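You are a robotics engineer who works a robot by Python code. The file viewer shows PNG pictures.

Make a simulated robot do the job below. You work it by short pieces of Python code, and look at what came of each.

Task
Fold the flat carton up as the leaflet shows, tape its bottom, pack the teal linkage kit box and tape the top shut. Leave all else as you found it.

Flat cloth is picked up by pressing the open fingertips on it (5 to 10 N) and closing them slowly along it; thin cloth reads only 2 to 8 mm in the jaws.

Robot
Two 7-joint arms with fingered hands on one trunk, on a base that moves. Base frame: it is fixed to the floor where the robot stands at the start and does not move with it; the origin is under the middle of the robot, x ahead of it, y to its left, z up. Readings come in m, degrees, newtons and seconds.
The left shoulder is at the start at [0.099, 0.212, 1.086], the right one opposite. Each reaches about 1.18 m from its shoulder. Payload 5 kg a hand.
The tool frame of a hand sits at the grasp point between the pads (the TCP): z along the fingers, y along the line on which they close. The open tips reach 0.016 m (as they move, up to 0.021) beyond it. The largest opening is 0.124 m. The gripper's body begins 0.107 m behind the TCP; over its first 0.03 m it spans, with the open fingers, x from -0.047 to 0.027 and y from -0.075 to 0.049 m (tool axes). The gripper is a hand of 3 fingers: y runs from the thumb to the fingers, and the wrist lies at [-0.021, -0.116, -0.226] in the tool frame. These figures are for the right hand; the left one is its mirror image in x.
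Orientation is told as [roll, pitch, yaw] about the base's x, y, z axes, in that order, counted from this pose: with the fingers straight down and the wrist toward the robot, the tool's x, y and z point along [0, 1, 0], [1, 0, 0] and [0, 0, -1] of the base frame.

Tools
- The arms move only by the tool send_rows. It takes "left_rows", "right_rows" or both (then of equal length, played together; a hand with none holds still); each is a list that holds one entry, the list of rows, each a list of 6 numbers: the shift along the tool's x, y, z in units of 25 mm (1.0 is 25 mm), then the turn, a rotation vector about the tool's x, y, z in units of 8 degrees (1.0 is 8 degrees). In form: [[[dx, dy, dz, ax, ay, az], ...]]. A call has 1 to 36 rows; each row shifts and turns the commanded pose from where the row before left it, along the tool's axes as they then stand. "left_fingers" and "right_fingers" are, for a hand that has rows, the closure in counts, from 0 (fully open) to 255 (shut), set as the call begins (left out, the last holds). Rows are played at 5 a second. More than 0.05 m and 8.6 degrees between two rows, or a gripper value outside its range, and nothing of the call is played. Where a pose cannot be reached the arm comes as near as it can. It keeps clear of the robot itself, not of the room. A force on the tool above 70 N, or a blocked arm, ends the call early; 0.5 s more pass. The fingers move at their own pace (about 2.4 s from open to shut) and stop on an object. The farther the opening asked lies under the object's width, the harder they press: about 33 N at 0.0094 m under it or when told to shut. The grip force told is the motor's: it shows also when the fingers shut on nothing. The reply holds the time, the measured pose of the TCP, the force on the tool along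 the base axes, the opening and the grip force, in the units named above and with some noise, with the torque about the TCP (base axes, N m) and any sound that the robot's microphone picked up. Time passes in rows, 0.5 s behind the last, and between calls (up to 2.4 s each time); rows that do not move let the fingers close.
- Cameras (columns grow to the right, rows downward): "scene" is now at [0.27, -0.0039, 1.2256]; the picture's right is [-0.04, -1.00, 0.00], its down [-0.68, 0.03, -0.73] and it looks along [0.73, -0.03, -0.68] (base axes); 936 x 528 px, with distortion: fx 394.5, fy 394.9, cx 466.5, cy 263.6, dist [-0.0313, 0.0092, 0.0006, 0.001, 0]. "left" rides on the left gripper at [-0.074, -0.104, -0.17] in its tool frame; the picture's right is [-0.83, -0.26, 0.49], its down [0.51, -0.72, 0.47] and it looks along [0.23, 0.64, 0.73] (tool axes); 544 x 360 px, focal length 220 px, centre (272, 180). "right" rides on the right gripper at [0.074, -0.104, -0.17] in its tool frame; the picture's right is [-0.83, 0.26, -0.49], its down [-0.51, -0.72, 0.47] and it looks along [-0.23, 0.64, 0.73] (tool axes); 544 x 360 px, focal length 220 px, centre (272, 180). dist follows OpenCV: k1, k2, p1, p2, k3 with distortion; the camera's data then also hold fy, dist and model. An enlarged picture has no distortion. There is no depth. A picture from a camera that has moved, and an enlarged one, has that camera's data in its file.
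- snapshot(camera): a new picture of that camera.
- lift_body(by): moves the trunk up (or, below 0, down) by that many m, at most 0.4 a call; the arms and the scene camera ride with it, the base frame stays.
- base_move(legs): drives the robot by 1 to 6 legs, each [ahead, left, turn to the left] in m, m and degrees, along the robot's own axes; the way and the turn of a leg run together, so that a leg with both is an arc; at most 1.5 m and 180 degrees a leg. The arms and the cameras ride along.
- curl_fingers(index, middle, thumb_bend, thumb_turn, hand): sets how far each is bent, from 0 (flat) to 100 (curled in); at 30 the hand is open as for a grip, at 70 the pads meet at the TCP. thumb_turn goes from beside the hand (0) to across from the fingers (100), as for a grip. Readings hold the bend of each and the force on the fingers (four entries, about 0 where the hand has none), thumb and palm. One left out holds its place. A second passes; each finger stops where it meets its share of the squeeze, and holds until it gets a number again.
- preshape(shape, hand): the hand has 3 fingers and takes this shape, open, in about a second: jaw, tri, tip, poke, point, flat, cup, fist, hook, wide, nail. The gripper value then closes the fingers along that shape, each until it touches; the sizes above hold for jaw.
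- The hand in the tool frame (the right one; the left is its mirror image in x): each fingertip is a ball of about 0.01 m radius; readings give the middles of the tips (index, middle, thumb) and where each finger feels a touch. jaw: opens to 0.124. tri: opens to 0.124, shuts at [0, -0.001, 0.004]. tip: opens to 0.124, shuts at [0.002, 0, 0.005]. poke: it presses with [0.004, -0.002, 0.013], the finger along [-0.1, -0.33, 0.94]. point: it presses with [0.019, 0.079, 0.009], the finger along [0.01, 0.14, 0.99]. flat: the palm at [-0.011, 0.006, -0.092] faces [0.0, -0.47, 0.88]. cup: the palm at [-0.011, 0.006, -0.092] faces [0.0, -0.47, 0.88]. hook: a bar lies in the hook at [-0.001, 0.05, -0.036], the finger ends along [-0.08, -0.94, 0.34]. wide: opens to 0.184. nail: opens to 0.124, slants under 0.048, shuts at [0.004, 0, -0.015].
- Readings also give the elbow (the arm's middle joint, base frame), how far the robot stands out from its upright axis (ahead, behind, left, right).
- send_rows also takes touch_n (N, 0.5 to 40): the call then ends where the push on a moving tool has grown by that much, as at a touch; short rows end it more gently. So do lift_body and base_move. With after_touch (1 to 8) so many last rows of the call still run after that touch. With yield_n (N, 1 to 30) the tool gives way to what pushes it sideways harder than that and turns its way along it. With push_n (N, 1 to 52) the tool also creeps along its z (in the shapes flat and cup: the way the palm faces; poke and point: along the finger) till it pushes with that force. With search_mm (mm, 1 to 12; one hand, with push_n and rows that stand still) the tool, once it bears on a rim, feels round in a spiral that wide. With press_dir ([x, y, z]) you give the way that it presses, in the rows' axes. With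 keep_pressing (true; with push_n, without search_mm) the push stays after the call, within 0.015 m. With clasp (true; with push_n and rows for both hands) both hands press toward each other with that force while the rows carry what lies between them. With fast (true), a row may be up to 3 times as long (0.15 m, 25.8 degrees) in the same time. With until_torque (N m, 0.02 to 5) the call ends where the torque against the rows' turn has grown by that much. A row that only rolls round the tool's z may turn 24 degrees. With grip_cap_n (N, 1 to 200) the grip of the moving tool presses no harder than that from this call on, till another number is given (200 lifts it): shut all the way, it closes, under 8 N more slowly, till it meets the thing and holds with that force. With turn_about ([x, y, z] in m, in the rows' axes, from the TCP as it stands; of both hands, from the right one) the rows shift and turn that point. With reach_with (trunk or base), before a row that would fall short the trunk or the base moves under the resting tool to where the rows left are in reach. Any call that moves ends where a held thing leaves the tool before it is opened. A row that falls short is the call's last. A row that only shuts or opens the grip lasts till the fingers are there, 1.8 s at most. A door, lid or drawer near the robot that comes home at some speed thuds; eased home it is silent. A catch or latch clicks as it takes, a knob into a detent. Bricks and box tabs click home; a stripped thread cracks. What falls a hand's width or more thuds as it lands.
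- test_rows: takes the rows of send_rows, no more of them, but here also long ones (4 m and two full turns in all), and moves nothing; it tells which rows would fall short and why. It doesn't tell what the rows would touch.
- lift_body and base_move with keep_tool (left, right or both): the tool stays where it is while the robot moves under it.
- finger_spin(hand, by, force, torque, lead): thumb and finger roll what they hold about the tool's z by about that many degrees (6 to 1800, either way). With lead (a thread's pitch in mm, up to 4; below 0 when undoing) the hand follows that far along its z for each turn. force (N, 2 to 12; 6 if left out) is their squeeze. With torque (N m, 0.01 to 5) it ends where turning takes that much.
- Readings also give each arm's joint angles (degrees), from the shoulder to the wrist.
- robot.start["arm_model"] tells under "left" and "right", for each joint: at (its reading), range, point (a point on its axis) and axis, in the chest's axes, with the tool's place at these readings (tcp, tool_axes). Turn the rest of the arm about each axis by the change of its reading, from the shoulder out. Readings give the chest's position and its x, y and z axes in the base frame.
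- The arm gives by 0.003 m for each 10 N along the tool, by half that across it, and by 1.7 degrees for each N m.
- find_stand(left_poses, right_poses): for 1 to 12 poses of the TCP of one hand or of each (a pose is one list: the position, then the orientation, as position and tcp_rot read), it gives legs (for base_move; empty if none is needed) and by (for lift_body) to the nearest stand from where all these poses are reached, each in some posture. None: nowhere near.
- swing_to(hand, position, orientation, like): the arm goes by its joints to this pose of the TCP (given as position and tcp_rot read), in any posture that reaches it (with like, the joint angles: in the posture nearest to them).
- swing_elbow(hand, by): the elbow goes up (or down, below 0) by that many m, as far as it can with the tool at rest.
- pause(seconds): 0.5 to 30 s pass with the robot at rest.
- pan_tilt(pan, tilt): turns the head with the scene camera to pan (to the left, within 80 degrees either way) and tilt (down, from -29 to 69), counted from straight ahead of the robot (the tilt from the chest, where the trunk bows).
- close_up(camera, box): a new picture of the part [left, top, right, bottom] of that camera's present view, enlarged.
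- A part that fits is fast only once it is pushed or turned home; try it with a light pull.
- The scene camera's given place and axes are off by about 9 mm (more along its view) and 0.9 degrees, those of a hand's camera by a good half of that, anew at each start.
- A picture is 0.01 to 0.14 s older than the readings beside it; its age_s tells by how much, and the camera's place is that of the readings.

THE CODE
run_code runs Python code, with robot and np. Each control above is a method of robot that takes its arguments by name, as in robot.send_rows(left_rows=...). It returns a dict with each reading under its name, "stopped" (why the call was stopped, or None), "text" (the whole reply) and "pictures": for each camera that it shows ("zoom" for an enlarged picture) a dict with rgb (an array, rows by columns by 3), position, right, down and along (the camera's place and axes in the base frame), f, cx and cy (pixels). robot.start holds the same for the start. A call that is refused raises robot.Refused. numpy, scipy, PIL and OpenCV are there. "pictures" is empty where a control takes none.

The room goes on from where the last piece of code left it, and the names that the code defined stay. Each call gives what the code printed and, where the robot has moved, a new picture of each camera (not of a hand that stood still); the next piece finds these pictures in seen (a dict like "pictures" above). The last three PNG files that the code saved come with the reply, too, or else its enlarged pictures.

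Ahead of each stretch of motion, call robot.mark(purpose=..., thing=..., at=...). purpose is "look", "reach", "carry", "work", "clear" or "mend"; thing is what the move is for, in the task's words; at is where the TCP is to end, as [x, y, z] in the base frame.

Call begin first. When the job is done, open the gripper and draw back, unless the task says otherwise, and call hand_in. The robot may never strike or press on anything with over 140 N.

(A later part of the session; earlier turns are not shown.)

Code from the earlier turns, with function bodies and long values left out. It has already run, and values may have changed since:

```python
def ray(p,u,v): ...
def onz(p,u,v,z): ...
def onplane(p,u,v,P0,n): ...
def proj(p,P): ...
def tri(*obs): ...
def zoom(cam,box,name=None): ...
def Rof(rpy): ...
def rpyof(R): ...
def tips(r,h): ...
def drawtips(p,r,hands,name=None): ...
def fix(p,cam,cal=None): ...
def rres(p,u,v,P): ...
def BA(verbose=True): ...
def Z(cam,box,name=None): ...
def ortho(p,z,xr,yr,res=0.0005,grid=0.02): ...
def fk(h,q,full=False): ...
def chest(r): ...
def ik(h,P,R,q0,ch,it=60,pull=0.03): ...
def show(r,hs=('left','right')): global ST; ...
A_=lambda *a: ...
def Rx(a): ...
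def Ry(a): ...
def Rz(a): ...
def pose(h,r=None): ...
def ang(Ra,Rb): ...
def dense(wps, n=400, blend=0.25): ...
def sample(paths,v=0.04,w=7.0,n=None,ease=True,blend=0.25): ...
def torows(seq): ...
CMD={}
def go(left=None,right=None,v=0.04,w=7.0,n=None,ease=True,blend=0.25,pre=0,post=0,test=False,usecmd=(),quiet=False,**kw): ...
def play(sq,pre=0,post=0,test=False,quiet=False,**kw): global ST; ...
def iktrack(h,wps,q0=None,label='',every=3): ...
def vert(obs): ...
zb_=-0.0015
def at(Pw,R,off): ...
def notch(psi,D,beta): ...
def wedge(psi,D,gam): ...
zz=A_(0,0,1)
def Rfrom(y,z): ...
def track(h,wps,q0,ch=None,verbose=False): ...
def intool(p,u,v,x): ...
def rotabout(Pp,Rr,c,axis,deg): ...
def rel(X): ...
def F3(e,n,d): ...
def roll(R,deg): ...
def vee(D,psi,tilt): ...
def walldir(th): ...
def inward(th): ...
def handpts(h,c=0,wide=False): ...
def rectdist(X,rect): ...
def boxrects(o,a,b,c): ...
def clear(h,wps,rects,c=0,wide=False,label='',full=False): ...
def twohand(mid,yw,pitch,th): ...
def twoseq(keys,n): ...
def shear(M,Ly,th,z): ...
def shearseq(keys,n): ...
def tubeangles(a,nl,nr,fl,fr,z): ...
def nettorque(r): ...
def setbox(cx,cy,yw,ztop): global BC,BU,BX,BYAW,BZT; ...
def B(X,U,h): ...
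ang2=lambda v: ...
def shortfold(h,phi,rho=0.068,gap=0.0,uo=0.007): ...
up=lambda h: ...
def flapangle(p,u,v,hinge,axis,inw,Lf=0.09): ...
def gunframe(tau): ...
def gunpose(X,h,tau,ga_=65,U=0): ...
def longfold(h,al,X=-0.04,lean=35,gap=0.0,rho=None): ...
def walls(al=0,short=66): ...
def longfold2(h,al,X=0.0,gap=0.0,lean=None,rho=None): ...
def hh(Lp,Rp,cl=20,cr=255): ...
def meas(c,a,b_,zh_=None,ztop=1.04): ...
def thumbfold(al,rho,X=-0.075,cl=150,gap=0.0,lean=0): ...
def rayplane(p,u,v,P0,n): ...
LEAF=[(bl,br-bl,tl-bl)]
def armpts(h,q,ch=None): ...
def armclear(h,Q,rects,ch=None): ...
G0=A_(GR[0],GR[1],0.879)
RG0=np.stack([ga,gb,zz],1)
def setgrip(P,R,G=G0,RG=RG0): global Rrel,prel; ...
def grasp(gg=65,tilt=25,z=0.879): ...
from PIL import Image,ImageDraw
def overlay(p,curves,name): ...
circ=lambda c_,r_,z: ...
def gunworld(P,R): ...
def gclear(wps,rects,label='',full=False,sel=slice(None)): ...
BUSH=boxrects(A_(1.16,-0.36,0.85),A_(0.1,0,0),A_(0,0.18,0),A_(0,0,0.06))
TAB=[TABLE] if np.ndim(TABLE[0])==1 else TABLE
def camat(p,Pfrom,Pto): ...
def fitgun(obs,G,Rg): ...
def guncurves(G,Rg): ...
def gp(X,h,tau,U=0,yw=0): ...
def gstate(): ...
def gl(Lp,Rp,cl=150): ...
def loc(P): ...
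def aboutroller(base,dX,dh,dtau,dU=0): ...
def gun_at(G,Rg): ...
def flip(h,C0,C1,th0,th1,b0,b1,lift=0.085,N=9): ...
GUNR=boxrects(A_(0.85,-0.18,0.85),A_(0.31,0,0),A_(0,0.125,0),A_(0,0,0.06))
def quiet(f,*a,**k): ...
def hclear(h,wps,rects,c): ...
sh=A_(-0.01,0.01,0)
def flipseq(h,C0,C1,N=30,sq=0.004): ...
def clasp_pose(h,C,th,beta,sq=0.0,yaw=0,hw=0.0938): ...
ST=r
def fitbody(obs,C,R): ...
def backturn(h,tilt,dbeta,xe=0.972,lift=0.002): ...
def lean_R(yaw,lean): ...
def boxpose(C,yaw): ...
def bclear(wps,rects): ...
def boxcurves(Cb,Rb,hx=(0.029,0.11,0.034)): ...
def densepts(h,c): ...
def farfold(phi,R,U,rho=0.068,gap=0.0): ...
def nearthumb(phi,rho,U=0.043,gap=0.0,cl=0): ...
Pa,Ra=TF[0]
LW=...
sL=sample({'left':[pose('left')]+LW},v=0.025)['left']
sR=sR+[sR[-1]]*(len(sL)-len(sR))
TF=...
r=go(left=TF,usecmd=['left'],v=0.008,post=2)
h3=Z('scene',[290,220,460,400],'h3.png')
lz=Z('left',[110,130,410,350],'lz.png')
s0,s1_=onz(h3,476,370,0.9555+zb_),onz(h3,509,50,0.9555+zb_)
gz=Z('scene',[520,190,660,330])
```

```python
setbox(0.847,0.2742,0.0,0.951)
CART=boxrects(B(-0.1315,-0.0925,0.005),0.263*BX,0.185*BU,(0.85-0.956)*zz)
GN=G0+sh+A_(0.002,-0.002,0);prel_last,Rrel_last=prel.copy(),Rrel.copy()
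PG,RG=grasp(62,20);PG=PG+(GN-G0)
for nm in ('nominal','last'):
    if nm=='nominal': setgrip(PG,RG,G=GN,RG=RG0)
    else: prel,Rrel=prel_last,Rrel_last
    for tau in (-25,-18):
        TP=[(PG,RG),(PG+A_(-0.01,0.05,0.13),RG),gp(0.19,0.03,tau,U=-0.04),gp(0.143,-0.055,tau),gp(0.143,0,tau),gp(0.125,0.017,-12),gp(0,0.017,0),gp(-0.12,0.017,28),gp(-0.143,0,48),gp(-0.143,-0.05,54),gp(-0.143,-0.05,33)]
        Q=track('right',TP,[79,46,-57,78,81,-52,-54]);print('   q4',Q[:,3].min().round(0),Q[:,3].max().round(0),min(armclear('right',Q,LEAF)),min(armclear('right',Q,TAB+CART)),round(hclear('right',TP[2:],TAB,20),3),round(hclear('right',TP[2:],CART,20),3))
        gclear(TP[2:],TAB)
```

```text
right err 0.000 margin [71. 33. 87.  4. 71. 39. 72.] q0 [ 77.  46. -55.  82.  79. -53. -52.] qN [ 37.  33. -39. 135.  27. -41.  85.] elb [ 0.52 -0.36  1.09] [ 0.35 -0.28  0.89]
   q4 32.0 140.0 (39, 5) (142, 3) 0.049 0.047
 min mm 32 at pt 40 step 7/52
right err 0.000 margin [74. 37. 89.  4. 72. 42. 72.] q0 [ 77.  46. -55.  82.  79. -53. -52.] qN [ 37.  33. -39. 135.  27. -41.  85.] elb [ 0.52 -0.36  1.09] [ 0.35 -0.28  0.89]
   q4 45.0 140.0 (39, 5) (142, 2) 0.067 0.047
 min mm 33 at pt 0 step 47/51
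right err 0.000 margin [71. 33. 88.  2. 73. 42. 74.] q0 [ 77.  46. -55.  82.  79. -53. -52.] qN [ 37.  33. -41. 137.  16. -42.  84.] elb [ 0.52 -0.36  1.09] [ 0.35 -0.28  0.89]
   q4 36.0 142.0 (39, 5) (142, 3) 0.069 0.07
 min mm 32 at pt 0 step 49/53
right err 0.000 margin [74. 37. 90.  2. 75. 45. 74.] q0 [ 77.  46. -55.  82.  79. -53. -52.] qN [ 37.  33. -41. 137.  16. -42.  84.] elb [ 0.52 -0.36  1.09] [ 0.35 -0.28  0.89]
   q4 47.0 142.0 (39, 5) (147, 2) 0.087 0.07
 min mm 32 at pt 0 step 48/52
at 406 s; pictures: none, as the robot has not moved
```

```python
setgrip(PG,RG,G=GN,RG=RG0)
Pr,Rr_=pose('right')
HOV=(PG-0.075*RG[:,2]+A_(0,0,0.005),RG)
RW=[(Pr+A_(0.005,-0.015,0.035),Rr_),(A_(0.92,0.07,1.035),Rof([-10,-5,78])),(PG-0.115*RG[:,2]+A_(0,0.012,0.008),RG),HOV]
Q=track('right',[(Pr,Rr_)]+RW+[(PG,RG)],ST['right_joint angles']);print(min(armclear('right',Q,LEAF)),hclear('right',[(Pr,Rr_)]+RW,GUNR+LEAF,0))
robot.mark(purpose='reach',thing='tape gun',at=HOV[0].round(3).tolist())
sR=sample({'right':[pose('right')]+RW},v=0.03)['right']
r=play({'right':sR[:4]},quiet=True)
r=play({'right':sR[3:]},right_fingers=0,post=1);show(r,['left'])
gz=Z('scene',[520,190,660,330]);overlay(gz,guncurves(GN,RG0),'gz.png');g1=Z('right',[150,170,350,340]);overlay(g1,guncurves(GN,RG0),'g1.png')
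h3=Z('scene',[290,220,460,400],'h3.png')
```

```text
right err 0.000 margin [ 80.  59.  75.  44.  63.  53. 121.] q0 [ 90.  36. -72.  97. 101. -55. -41.] qN [ 79.  48. -60.  82.  81. -51. -51.] elb [ 0.6  -0.29  1.13] [ 0.52 -0.37  1.11]
(39, 5) 0.030672291513863758
14 rows
t 410.7 stopped: None
right [1.0019, -0.0939, 0.9448] [-19.8, 0.3, 68.1] F [0.5, -0.3, 0.3] M [-0.01, 0.0, -0.02] w 0.1168 g 0.2 ff [0.0, 0.0, 0.0, 0.0, 0.0, 0.0] q [114.7, 53.3, -106.5, 88.9, 101.1, -34.4, -45.6] elb [0.5393, -0.3964, 1.281]
left_touch : [[-0.0136, 0.0363, 0.0155], None, [-0.0055, -0.0419, 0.0161]]
right joints allow a turn about the tool's z of : [10.0, -150.0]
t 410.7 stopped: None
left [0.7657, 0.2751, 0.9701] [-0.3, -0.1, -89.9] F [-0.7, 1.0, 22.4] M [0.29, 0.22, 0.03] w 0.0528 g 0.2 ff [8.5, 0.0, 0.0, 0.0, 14.0, 0.0] q [90.9, 52.0, -73.0, 112.4, 98.6, -63.4, -36.4] elb [0.5281, 0.7459, 1.1691]
left_touch : [[-0.0136, 0.0363, 0.0155], None, [-0.0055, -0.0419, 0.0161]]
right joints allow a turn about the tool's z of : [10.0, -150.0]
at 412 s; pictures: scene, right, gz.png, g1.png, h3.png
```

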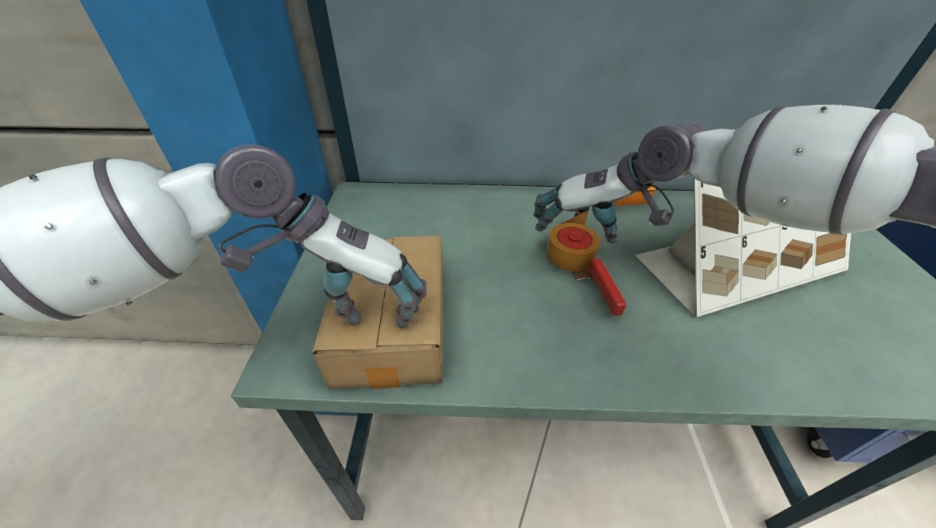

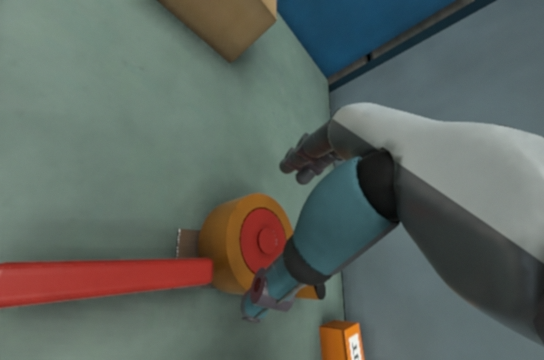

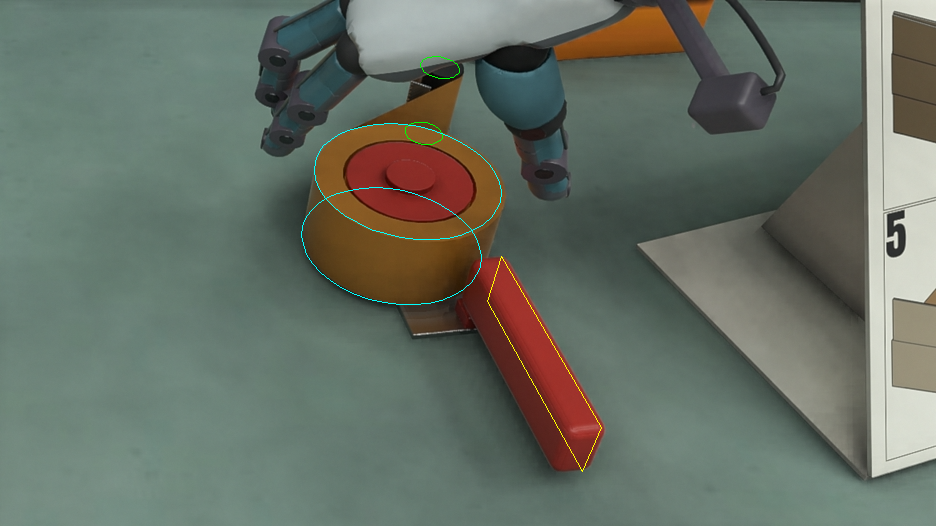

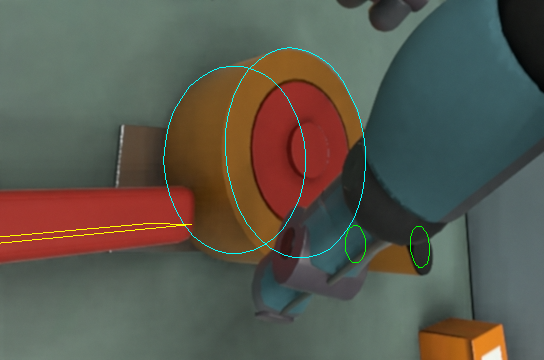

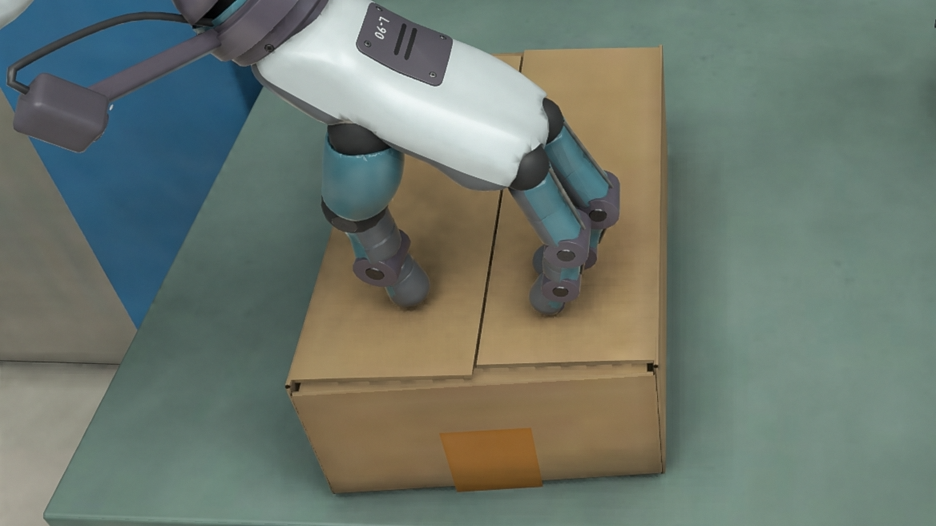

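```python
robot.mark(purpose='reach',thing='tape gun',at=PG.round(3).tolist())
r=go(right=[(PG+A_(0.001,-0.001,0),RG)],v=0.02)
r=play({'right':[CMD['right']]},post=4,right_fingers=255)
P0,R0=pose('right');setgrip(P0,R0,G=GN,RG=RG0)
Pn,Rn=CMD['right']
W=[(Pn+A_(0,0,0.03),Rn),(Pn+A_(-0.005,0.045,0.10),Rn),gp(0.20,0.045,-20,U=-0.04)]
gclear([(Pn,Rn)]+W,CART,'cart');gclear(W,BUSH,'bush');gclear(W,TAB,'table')
go(right=W+[gp(0.16,-0.05,-20),gp(0.14,-0.05,-20)],v=0.04,w=8,test=True)
```

```text
6 rows
t 413.4 stopped: None
right [1.0243, -0.1043, 0.8778] [-20.0, -0.2, 67.8] F [-0.3, 0.0, -0.8] M [-0.01, -0.07, -0.01] w 0.1165 g 0.0 ff [0.0, 0.0, 0.0, 0.0, 0.3, 0.0] q [108.0, 50.5, -104.7, 81.8, 104.2, -30.8, -52.5] elb [0.556, -0.3809, 1.2378]
left_touch : [[-0.0143, 0.0373, 0.0159], None, [-0.0052, -0.0422, 0.0158]]
right_touch : [None, None, [-0.0008, -0.0532, -0.029]]
right joints allow a turn about the tool's z of : [10.0, -140.0]
4 rows
t 415.0 stopped: None
right [1.0246, -0.1043, 0.8779] [-20.0, -0.1, 67.8] F [0.5, -0.1, 0.4] M [0.07, -0.11, -0.02] w 0.1038 g 33.8 ff [24.0, 11.9, 0.0, 0.0, 35.9, 0.0] q [107.9, 50.5, -104.7, 81.8, 104.3, -30.8, -52.8] elb [0.556, -0.3809, 1.2378]
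left_mean force : [0.06, 0.52, 21.92]
left_touch : [[-0.0143, 0.0369, 0.0166], None, [-0.0053, -0.0416, 0.0171]]
right_mean force : [-0.22, -0.2, 0.04]
right_touch : [[0.0079, 0.0545, 0.0042], [-0.0135, 0.0551, 0.004], [-0.0014, -0.0502, -0.0264]]
right joints allow a turn about the tool's z of : [10.0, -140.0]
cart min mm 37 at pt 39 step 36/43
bush min mm 24 at pt 39 step 0/41
table min mm 23 at pt 0 step 0/41
26 rows: every row is in reach
right fingertips at the last pose, as now bent (base frame): [[1.123, 0.284, 0.939], [1.106, 0.276, 0.923], [1.038, 0.282, 1.023]]
at 415 s; pictures: scene, right
```

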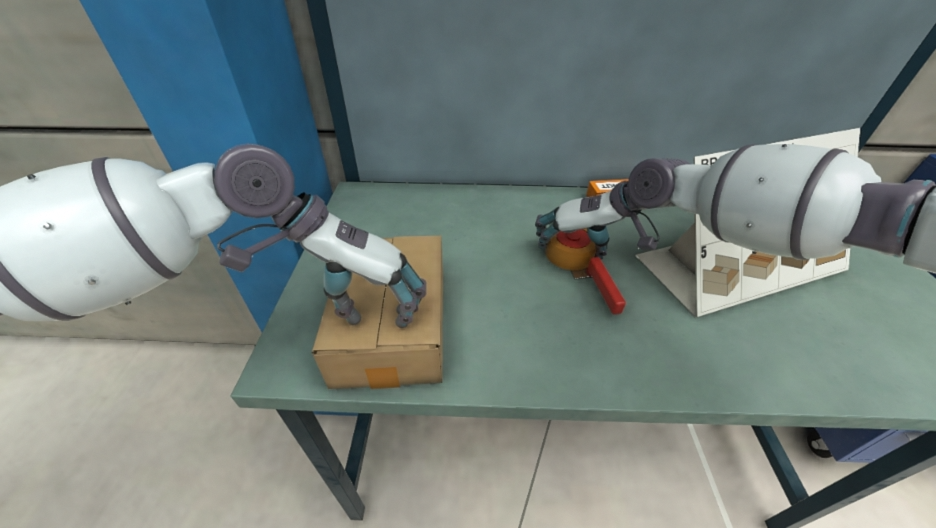

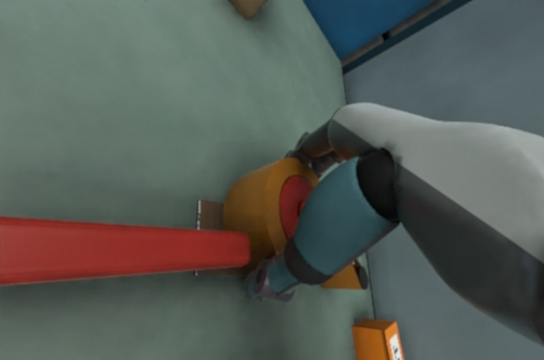

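```python
robot.mark(purpose='carry',thing='tape gun to the far end wall of the carton',at=W[-1][0].round(3).tolist())
r=go(right=W,v=0.035,usecmd=['right'],post=2)
G,Rg=gstate()
u,v=proj(Z('scene',[0,0,936,528]),G);print(u,v)
g1=Z('scene',[int(u-70),int(v-175),int(u+110),int(v+30)]);overlay(g1,guncurves(G,Rg),'g1.png')
g2=Z('right',[170,170,390,340]);overlay(g2,guncurves(G,Rg),'g2.png')
g3=Z('scene',[int(u-45),int(v-35),int(u+45),int(v+30)]);overlay(g3,guncurves(G,Rg),'g3.png')
```

```text
27 rows
t 420.9 stopped: None
right [1.1371, 0.2349, 1.0746] [70.2, 48.1, -0.1] F [0.2, 0.2, -4.5] M [-0.02, 0.01, 0.0] w 0.1026 g 33.2 ff [20.6, 11.7, 0.0, 0.1, 29.6, 0.0] q [109.4, 17.1, -95.4, 42.4, 138.8, -54.8, 58.5] elb [0.6917, -0.1404, 1.25]
left_mean force : [-0.52, 0.6, 22.18]
left_touch : [[-0.0139, 0.0366, 0.0167], None, [-0.0057, -0.0407, 0.0159]]
right_mean force : [-0.08, -0.21, -3.77]
right_touch : [[0.0084, 0.0529, 0.0051], [-0.0145, 0.0538, 0.004], [0.0001, -0.0513, 0.0042]]
right joints allow a turn about the tool's z of : [20.0, -80.0]
roller X 0.1984 U -0.0398 h 0.0451 tau -20.0
417.2428535575055 200.75519374779432
at 421 s; pictures: scene, right, g1.png, g2.png, g3.png
```

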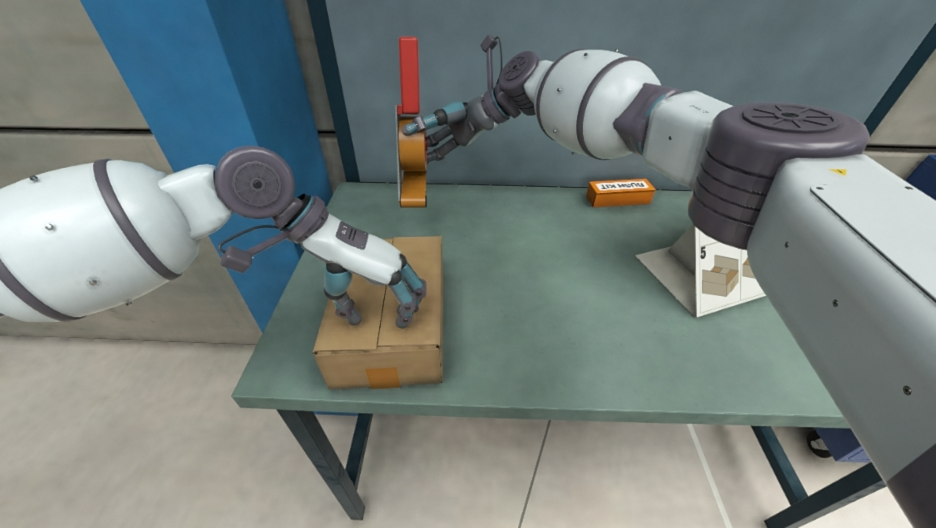

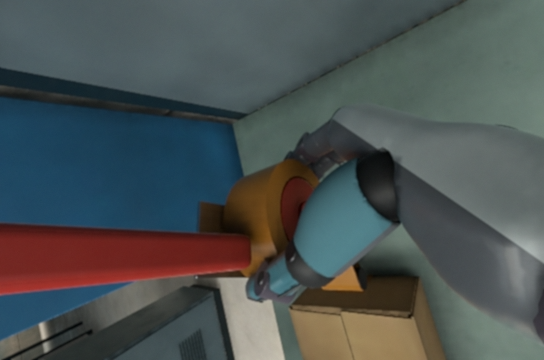

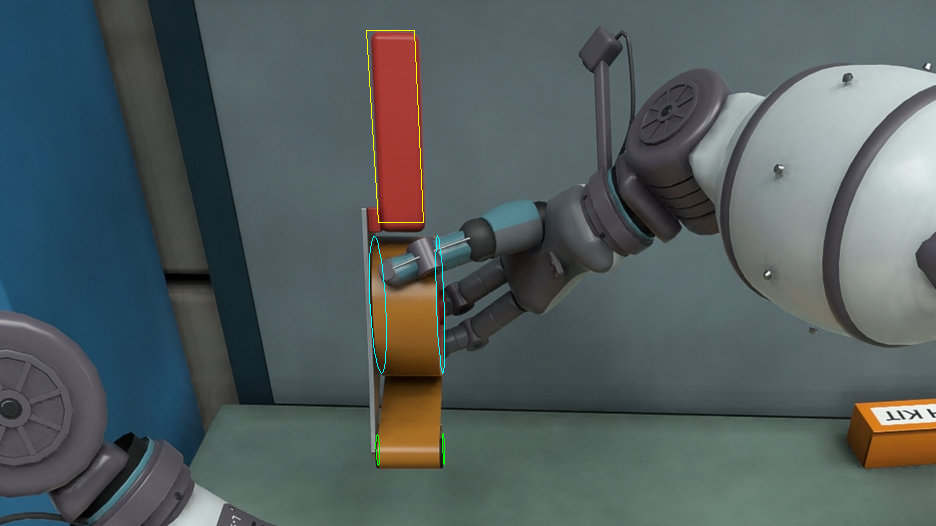

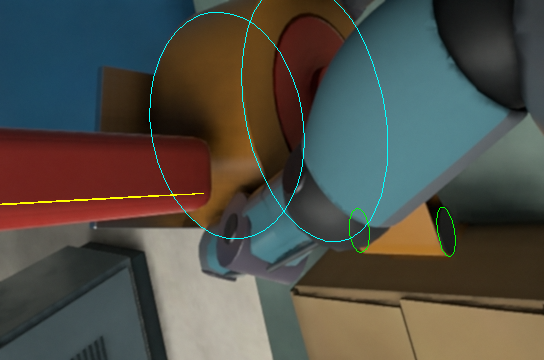

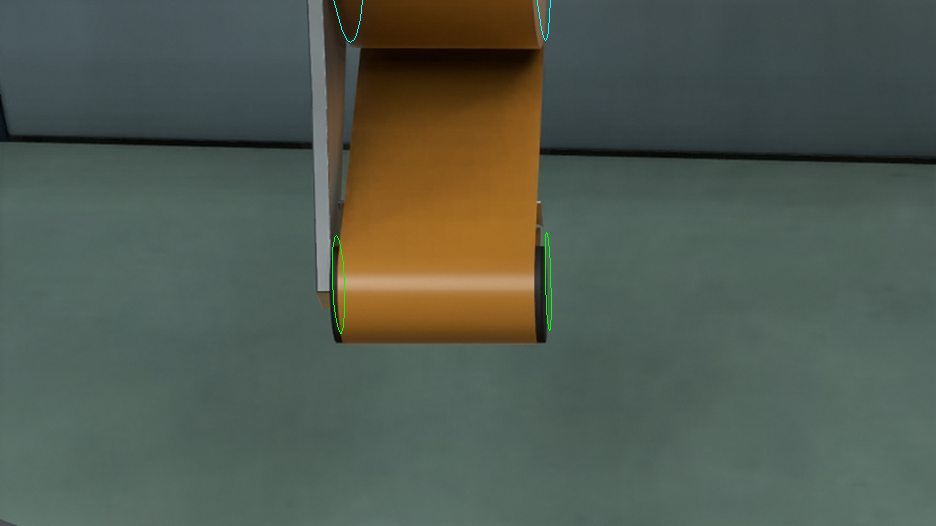

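```python
obs=[(g3,(542,294),(0,0,0.026)),(g3,(335,294),(0,0,-0.026)),(g2,(446,231),(0,0,0.026)),(g1,(364,208),(-0.176,0.016,-0.0275)),(g2,(92,226),(-0.176,0.016,-0.0275)),(g2,(101,67),(-0.177,0.073,-0.0275)),(g1,(395,34),(-0.293,0.026,0))]
G1,Rg1=fitgun(obs,G,Rg);setgrip(*pose('right'),G=G1,RG=Rg1)
print(onz(h3,660,47,0.9555+zb_),onz(h3,523,52,0.9555+zb_),loc(onz(g2,295,286,0.9515+zb_)))
W=[gp(0.18,0.0,-20,U=-0.008,yw=1),gp(0.165,-0.045,-20,yw=1.5),gp(0.152,-0.052,-20,yw=1.5)]
gclear([pose('right')]+W,CART,'cart',full=True)
robot.mark(purpose='carry',thing='tape gun to the far end wall of the carton',at=W[-1][0].round(3).tolist())
r=go(right=W,v=0.018,usecmd=['right'],quiet=True)
robot.mark(purpose='work',thing='tape the carton top',at=gp(0.14,-0.052,-20)[0].round(3).tolist())
r=go(right=[gp(0.140,-0.052,-20,yw=1.5)],v=0.003,ease=False,usecmd=['right'],post=2)
G,Rg=gstate()
h2=Z('right',[260,200,440,340]);overlay(h2,guncurves(G,Rg),'h2.png')
```

```text
resid mm [2.3 1.7 0.8 1.8 1.9 0.5 0.3] shift [-0.0024  0.001   0.0007] rot [2.9 2.  4.5]
[0.9779 0.1821 0.954 ] [0.9759 0.2736 0.954 ] [ 0.1314  0.0879 -0.001 ]
cart 63(0) 54(0) 45(39) 36(39) 30(39) 26(39) 23(39) 16(39) 3(39)
6 rows
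t 424.9 stopped: None
right [1.081, 0.2736, 0.9825] [66.5, 44.7, -5.6] F [9.3, 0.4, -3.4] M [0.03, -0.79, 0.12] w 0.1034 g 33.0 ff [24.8, 11.6, 0.1, 0.0, 26.7, 0.0] q [107.5, 22.4, -102.6, 62.0, 131.7, -35.5, 67.4] elb [0.679, -0.1844, 1.2307]
left_mean force : [-2.46, 2.26, 23.84]
left_touch : [[-0.0131, 0.037, 0.0165], [0.0123, 0.0326, 0.0161], [-0.0048, -0.0409, 0.0161]]
right_mean force : [8.67, 0.27, -3.37]
right_touch : [[0.0086, 0.0543, 0.0047], [-0.0128, 0.0552, 0.0034], [-0.0006, -0.0509, 0.0033]]
right joints allow a turn about the tool's z of : [50.0, -100.0]
heard : rip
roller X 0.1445 U 0.0006 h -0.0516 tau -18.8
at 425 s; pictures: scene, right, h2.png
```

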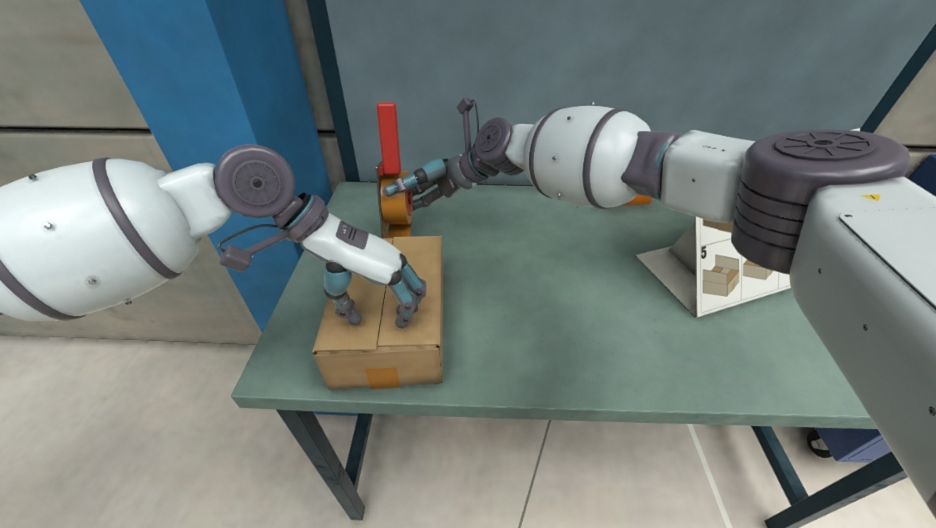

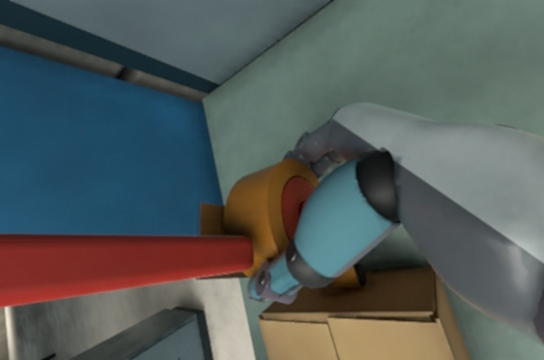

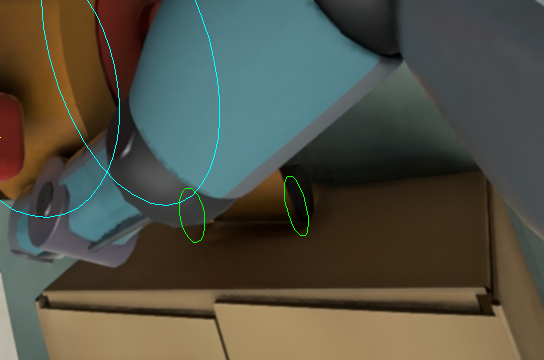

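```python
W=[gp(0.142,-0.04,-20,yw=1.5),gp(0.142,0.002,-20,yw=1.5),gp(0.137,0.0105,-17,yw=1),gp(0.126,0.0125,-14,yw=0.5),gp(0.112,0.012,-12)]
robot.mark(purpose='work',thing='tape the carton top',at=W[-1][0].round(3).tolist())
r=go(right=W,usecmd=['right'],v=0.007,w=3,post=2,blend=0.3)
G,Rg=gstate()
h2=Z('right',[260,200,440,340]);overlay(h2,guncurves(G,Rg),'h2.png');h3=Z('scene',[300,90,480,330]);overlay(h3,guncurves(G,Rg),'h3.png')
```

```text
20 rows
t 429.1 stopped: None
right [1.0379, 0.2713, 1.0585] [67.4, 38.7, -6.4] F [1.1, 0.3, 2.6] M [0.0, 0.47, -0.01] w 0.1029 g 32.8 ff [19.7, 11.3, 0.0, 0.0, 31.9, 0.0] q [116.9, 29.0, -109.2, 79.5, 123.5, -25.1, 80.7] elb [0.6606, -0.2373, 1.3005]
left_mean force : [-0.46, 0.8, 21.73]
left_touch : [[-0.0135, 0.0373, 0.0161], None, [-0.0064, -0.0414, 0.0157]]
right_mean force : [0.7, 0.08, 2.73]
right_touch : [[0.0087, 0.0524, 0.0053], [-0.014, 0.053, 0.0043], [0.0028, -0.0523, 0.0041]]
right joints allow a turn about the tool's z of : [90.0, -130.0]
heard : snap, rip, rip
roller X 0.1107 U 0.0004 h 0.0155 tau -12.7
at 429 s; pictures: scene, right, h2.png, h3.png
```

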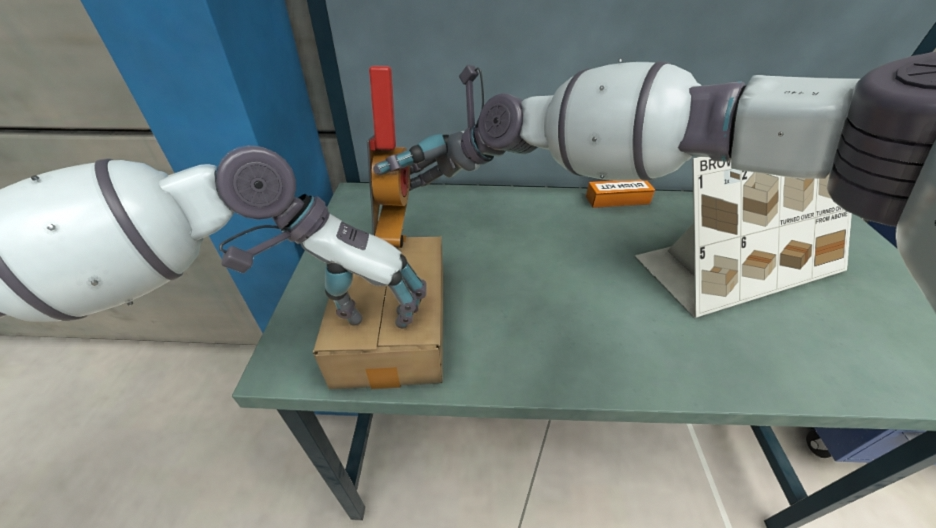

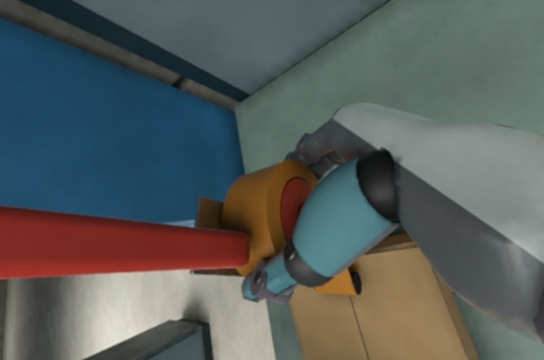

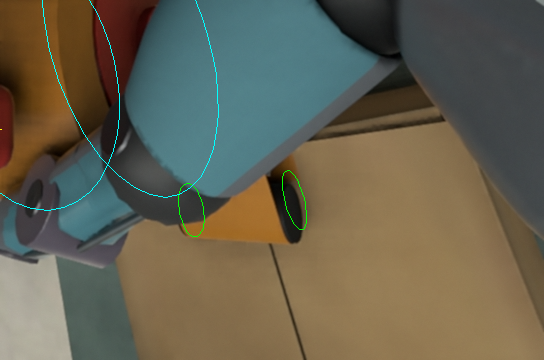

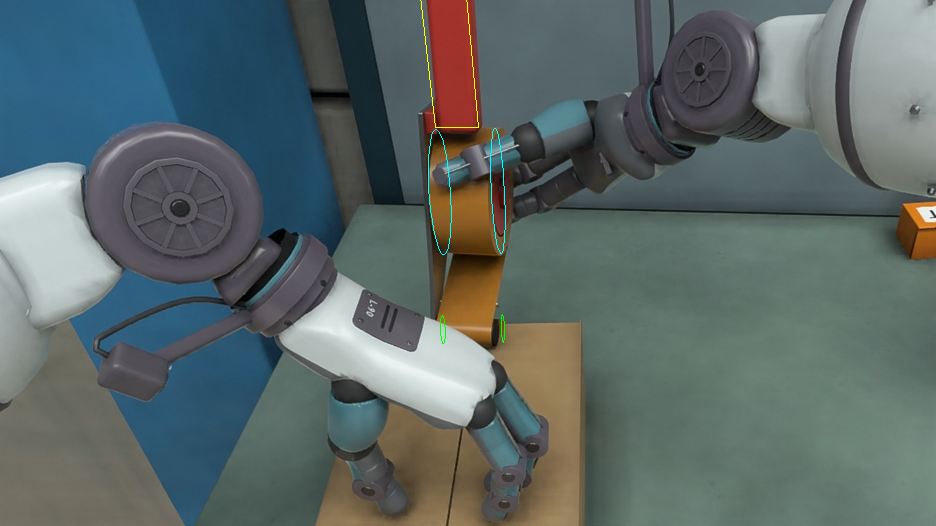

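```python
print([l for l in r['text'].split('\n') if 'heard' in l or 'sound' in l])
h2=Z('right',[335,225,400,275],'h2.png');h3=Z('scene',[375,215,435,260],'h3.png');lz=Z('left',[90,200,250,340],'lz.png')
for P in (B(0.1325,-0.024,0.004),B(0.1325,-0.024,-0.026),B(0.1325,-0.024,-0.039),B(0.1325,-0.024,-0.056),B(0.1325,-0.024,-0.098)): print(proj(h2,P+A_(0,0,zb_)).round(0))
print(loc(h2['position']))
```

```text
['heard: snap, rip, rip']
[177. 223.]
[229. 188.]
[248. 174.]
[272. 158.]
[323. 122.]
[ 0.1763 -0.1281  0.2783]
at 429 s; pictures: h2.png, h3.png, lz.png
```

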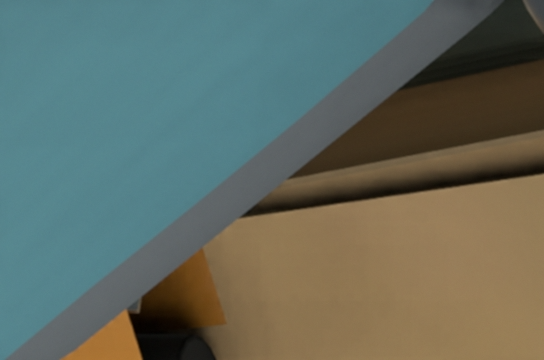

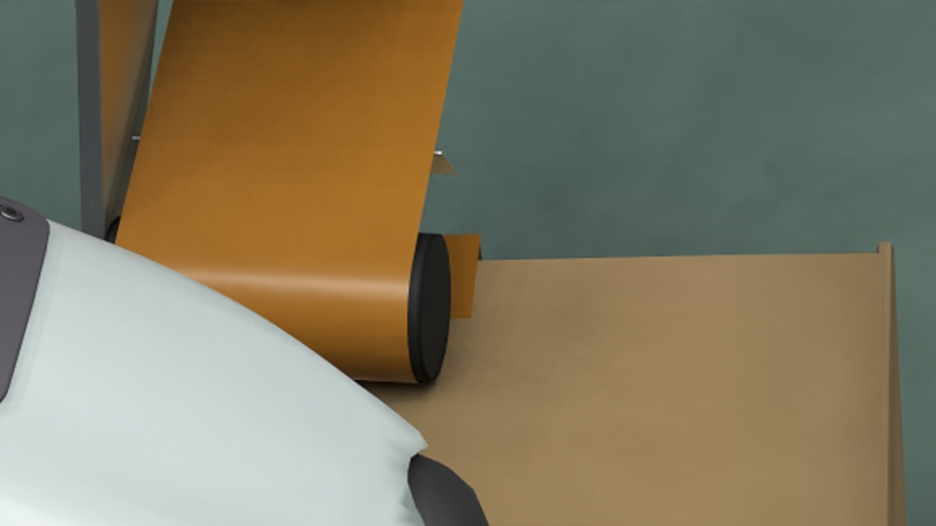

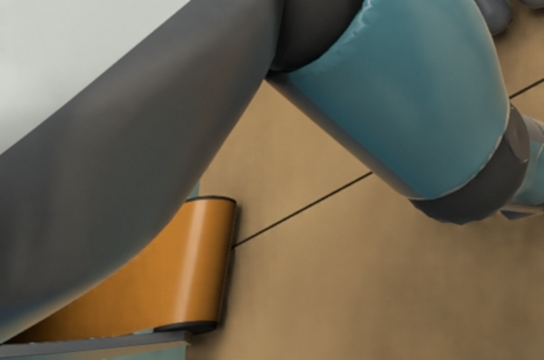

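```python
W=[gp(0.09,0.0125,-9,U=-0.002),gp(0.05,0.0125,-4,U=-0.003)]
r=go(right=W,usecmd=['right'],v=0.008,w=3,quiet=True);show(r,['right'])
W=[gp(0.006,0.0125,0,U=-0.003)]
print(gl(pose('left'),W[-1]),hh(pose('left'),W[-1],cl=150,cr=20)[0])
robot.mark(purpose='work',thing='tape the carton top',at=W[-1][0].round(3).tolist())
r=go(right=W,usecmd=['right'],v=0.008,w=3,post=2)
G,Rg=gstate()
h2=Z('right',[260,200,440,340]);overlay(h2,guncurves(G,Rg),'h2.png');h3=Z('scene',[300,110,480,350]);overlay(h3,guncurves(G,Rg),'h3.png')
```

```text
t 431.9 stopped: None
right [0.9595, 0.2677, 1.0704] [68.5, 30.9, -6.0] F [0.9, 0.3, 3.7] M [-0.02, 0.39, 0.01] w 0.1039 g 33.4 ff [19.6, 11.5, 0.1, 0.1, 31.8, 0.0] q [133.6, 29.0, -131.7, 97.6, 114.7, -2.0, 96.8] elb [0.6396, -0.2439, 1.4096]
left_touch : [[-0.0133, 0.0369, 0.0163], [0.0118, 0.033, 0.0171], [-0.0045, -0.0407, 0.0161]]
right_touch : [[0.009, 0.0513, 0.0054], [-0.0125, 0.0531, 0.0055], [-0.0005, -0.0529, 0.0036]]
right joints allow a turn about the tool's z of : [140.0, -360.0]
heard : rip, rip
0.0285 0.0283
11 rows
t 434.4 stopped: None
right [0.9105, 0.2671, 1.0732] [68.8, 26.7, -5.9] F [1.6, -0.4, 2.5] M [-0.01, 0.34, 0.04] w 0.1034 g 32.9 ff [18.9, 10.9, 0.0, 0.0, 30.2, 0.1] q [143.9, 22.4, -146.7, 107.2, 128.3, 14.8, 89.1] elb [0.6276, -0.1961, 1.4868]
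left_mean force : [0.02, 0.52, 21.52]
left_touch : [[-0.0141, 0.0373, 0.0159], None, [-0.005, -0.0411, 0.0162]]
right_mean force : [0.34, -0.41, 3.45]
right_touch : [[0.0091, 0.0523, 0.0064], [-0.0133, 0.0529, 0.0054], [0.0014, -0.053, 0.0039]]
right joints allow a turn about the tool's z of : [140.0, -360.0]
heard : rip
roller X 0.0043 U -0.0036 h 0.0154 tau -0.7
at 434 s; pictures: scene, right, h2.png, h3.png
```

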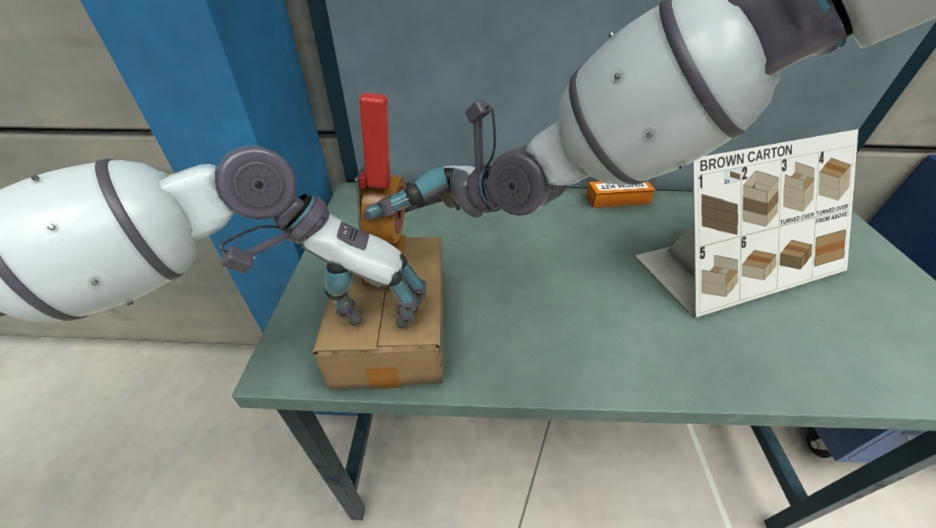

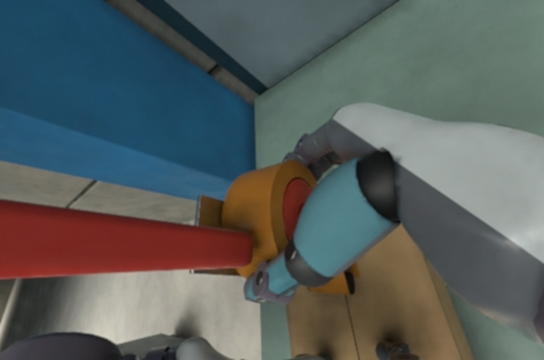

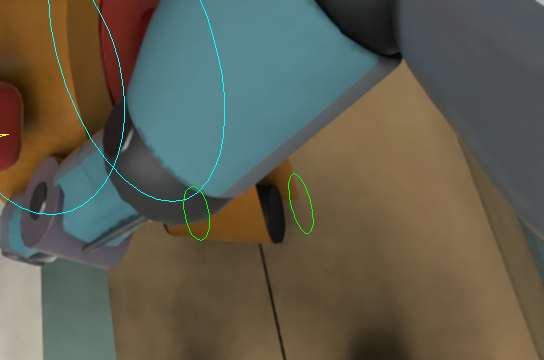

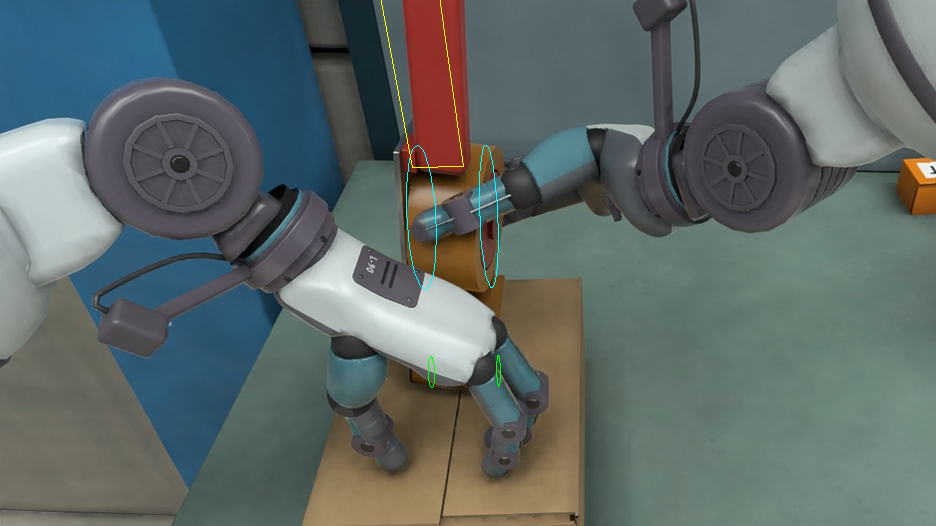

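```python
g1=Z('scene',[320,80,440,300]);overlay(g1,guncurves(G,Rg),'g1.png')
g2=Z('right',[170,170,390,340]);overlay(g2,guncurves(G,Rg),'g2.png')
lz=Z('left',[100,120,320,340],'lz.png')
h2=Z('right',[310,240,380,310]);Image.fromarray(h2['rgb'].astype(np.uint8)).save('h2b.png')
```

```text
at 434 s; pictures: g2.png, lz.png, h2b.png
```

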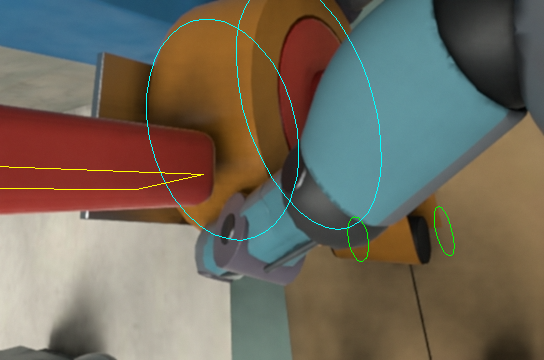

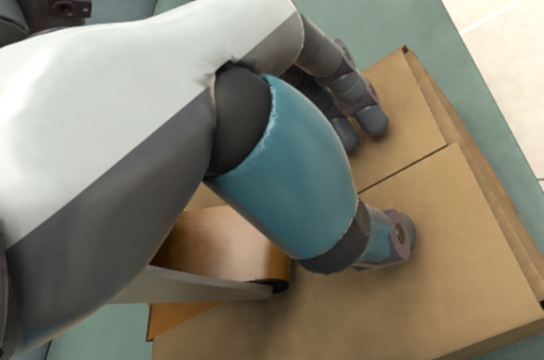

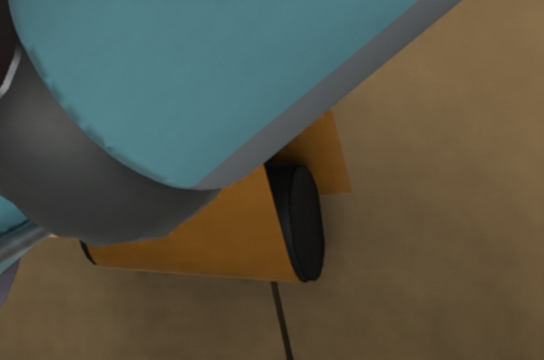

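View g1.png

```text
The path g1.png is not an absolute path, it should start with `/`. Maybe you meant /g1.png?
```

```python
print(loc(onz(h2,351,191,0.9555+zb_)),loc(onz(h2,275,284,0.9555+zb_)))
overlay(g1,guncurves(G,Rg),'g1.png')
```

```text
[ 0.0059 -0.025   0.003 ] [-0.0122 -0.0018  0.003 ]
at 434 s; pictures: g1.png
```

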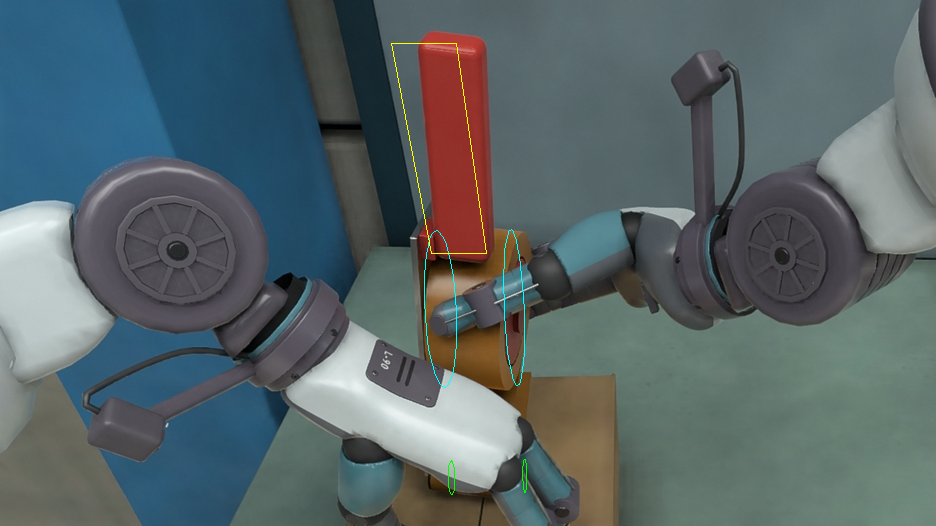

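```python
obs=[(h2,(308,224),(0,0,0.026)),(lz,(276,286),(0,0,-0.026)),(g1,(413,237),(-0.176,0.016,-0.0275)),(g2,(84,218),(-0.176,0.016,-0.0275)),(g2,(102,53),(-0.177,0.073,-0.0275)),(g1,(449,43),(-0.293,0.026,0))]
G1,Rg1=fitgun(obs,G,Rg);print(loc(G1),'n axis',Rg1[:,2].round(3))
prel_a,Rrel_a=prel.copy(),Rrel.copy()
setgrip(*pose('right'),G=G1,RG=Rg1)
q=np.array(ST['right_joint angles']);cp,cR=chest(ST)
def swivel(h,P,R,q,ch,dz=-0.02,N=40):
    out=[]
    for i in range(N):
        p,r_,pts,axs=fk(h,q,True);J=np.vstack([np.cross(axs,p-pts).T,0.3*axs.T]);n=np.linalg.svd(J)[2][-1]
        if out and n@nprev<0: n=-n
        if not out:
            e1=(fk(h,q+n,True)[2][3]@ch[1].T)[2]-(pts[3]@ch[1].T)[2]
            if e1*dz<0: n=-n
        nprev=n;q,e,a,pw=ik(h,P,R,q+8*n,ch,it=8);out.append((q.round(0),pw[3].round(2),round(e,4)))
    return out
for o in swivel('right',*pose('right'),q,(cp,cR),N=40)[::3]: print(o)
```

```text
resid mm [1.  2.  2.8 2.2 1.2 2.6] shift [-0.0043  0.0123  0.0028] rot [ 4.7  2.4 -0.6]
[-0.      0.0087  0.0183] n axis [-0.012 -0.996 -0.084]
(array([ 143.,   24., -144.,  107.,  132.,   13.,   83.]), array([ 0.62, -0.21,  1.48]), np.float64(0.0))
(array([ 140.,   28., -140.,  107.,  147.,   10.,   66.]), array([ 0.62, -0.23,  1.45]), np.float64(0.0))
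(array([ 137.,   30., -136.,  107.,  162.,    9.,   48.]), array([ 0.62, -0.25,  1.44]), np.float64(0.0))
(array([ 137.,   30., -136.,  107.,  164.,    8.,   46.]), array([ 0.62, -0.25,  1.44]), np.float64(0.0001))
(array([ 137.,   30., -136.,  107.,  164.,    8.,   46.]), array([ 0.62, -0.25,  1.44]), np.float64(0.0001))
(array([ 137.,   30., -136.,  107.,  164.,    8.,   46.]), array([ 0.62, -0.25,  1.44]), np.float64(0.0001))
(array([ 137.,   30., -136.,  107.,  164.,    8.,   46.]), array([ 0.62, -0.25,  1.44]), np.float64(0.0001))
(array([ 137.,   30., -136.,  107.,  164.,    8.,   46.]), array([ 0.62, -0.25,  1.44]), np.float64(0.0001))
(array([ 137.,   30., -136.,  107.,  164.,    8.,   46.]), array([ 0.62, -0.25,  1.44]), np.float64(0.0001))
(array([ 137.,   30., -136.,  107.,  164.,    8.,   46.]), array([ 0.62, -0.25,  1.44]), np.float64(0.0001))
(array([ 137.,   30., -136.,  107.,  164.,    8.,   46.]), array([ 0.62, -0.25,  1.44]), np.float64(0.0001))
(array([ 137.,   30., -136.,  107.,  164.,    8.,   46.]), array([ 0.62, -0.25,  1.44]), np.float64(0.0001))
(array([ 137.,   30., -136.,  107.,  164.,    8.,   46.]), array([ 0.62, -0.25,  1.44]), np.float64(0.0001))
(array([ 137.,   30., -136.,  107.,  164.,    8.,   46.]), array([ 0.62, -0.25,  1.44]), np.float64(0.0001))
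at 434 s; pictures: none, as the robot has not moved
```

```python
REST=[gp(-0.02,0.015,3,U=0.003),gp(-0.07,0.015,14),gp(-0.12,0.015,26),gp(-0.14,0.008,40),gp(-0.143,-0.005,47),gp(-0.143,-0.042,52),gp(-0.143,-0.042,33)]
for d in (A_(0,0,0),A_(-0.07,0,0),A_(0,0,0.08),A_(0,0,-0.08)):
    print(d);Q=track('right',[pose('right')]+REST,q,ch=(cp+d,cR));print(Q[::3].round(0))
go(right=REST,v=0.03,test=True)
```

```text
[0. 0. 0.]
right err 0.008 margin [23. 45.  0.  2.  0. 56. 94.] q0 [ 142.   25. -143.  107.  137.   12.   78.] qN [  91.   49. -102.  138.  158.   51.  -21.] elb [ 0.62 -0.22  1.47] [ 0.54 -0.37  1.15]
[[ 142.   25. -143.  107.  137.   12.   78.]
 [ 145.   27. -145.  126.  161.   36.   38.]
 [ 119.   43. -123.  141.  159.   56.   -3.]
 [  82.   48. -103.  139.  132.   55.  -23.]
 [  91.   49. -102.  138.  158.   51.  -21.]]
[-0.07  0.    0.  ]
right err 0.000 margin [25. 44.  0. 10.  2. 63. 72.] q0 [ 133.   28. -133.   95.  109.    1.  100.] qN [  99.   47. -106.  130.  158.   45.  -14.] elb [ 0.57 -0.23  1.41] [ 0.5  -0.36  1.19]
[[ 133.   28. -133.   95.  109.    1.  100.]
 [ 144.   25. -145.  116.  156.   29.   46.]
 [ 123.   41. -125.  132.  159.   49.    3.]
 [  88.   47. -104.  132.  134.   50.  -17.]
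 [  99.   47. -106.  130.  158.   45.  -14.]]
[0.   0.   0.08]
right err 0.000 margin [ 33.  45.   1.   8.   4.  61. 103.] q0 [ 132.   26. -140.  104.  139.   14.   69.] qN [ 76.  48. -95. 132. 148.  45. -23.] elb [ 0.65 -0.22  1.48] [ 0.5  -0.37  1.15]
[[ 132.   26. -140.  104.  139.   14.   69.]
 [ 132.   31. -139.  123.  160.   38.   29.]
 [ 102.   45. -116.  135.  151.   53.   -8.]
 [  68.   48.  -97.  131.  120.   49.  -20.]
 [  76.   48.  -95.  132.  148.   45.  -23.]]
[ 0.    0.   -0.08]
right err 0.046 margin [12. 44.  0.  0.  0. 52. 81.] q0 [ 150.   26. -143.  108.  129.    7.   91.] qN [ 113.   47. -113.  143.  164.   55.  -13.] elb [ 0.59 -0.22  1.44] [ 0.58 -0.36  1.19]
[[ 150.   26. -143.  108.  129.    7.   91.]
 [ 158.   25. -147.  128.  163.   31.   47.]
 [ 142.   37. -133.  144.  164.   57.   11.]
 [  97.   48. -108.  144.  143.   61.  -23.]
 [ 113.   47. -113.  143.  164.   55.  -13.]]
16 rows: every row is in reach
right fingertips at the last pose, as now bent (base frame): [[0.75, 0.271, 1.045], [0.754, 0.261, 1.023], [0.635, 0.28, 1.018]]
at 434 s; pictures: scene
```

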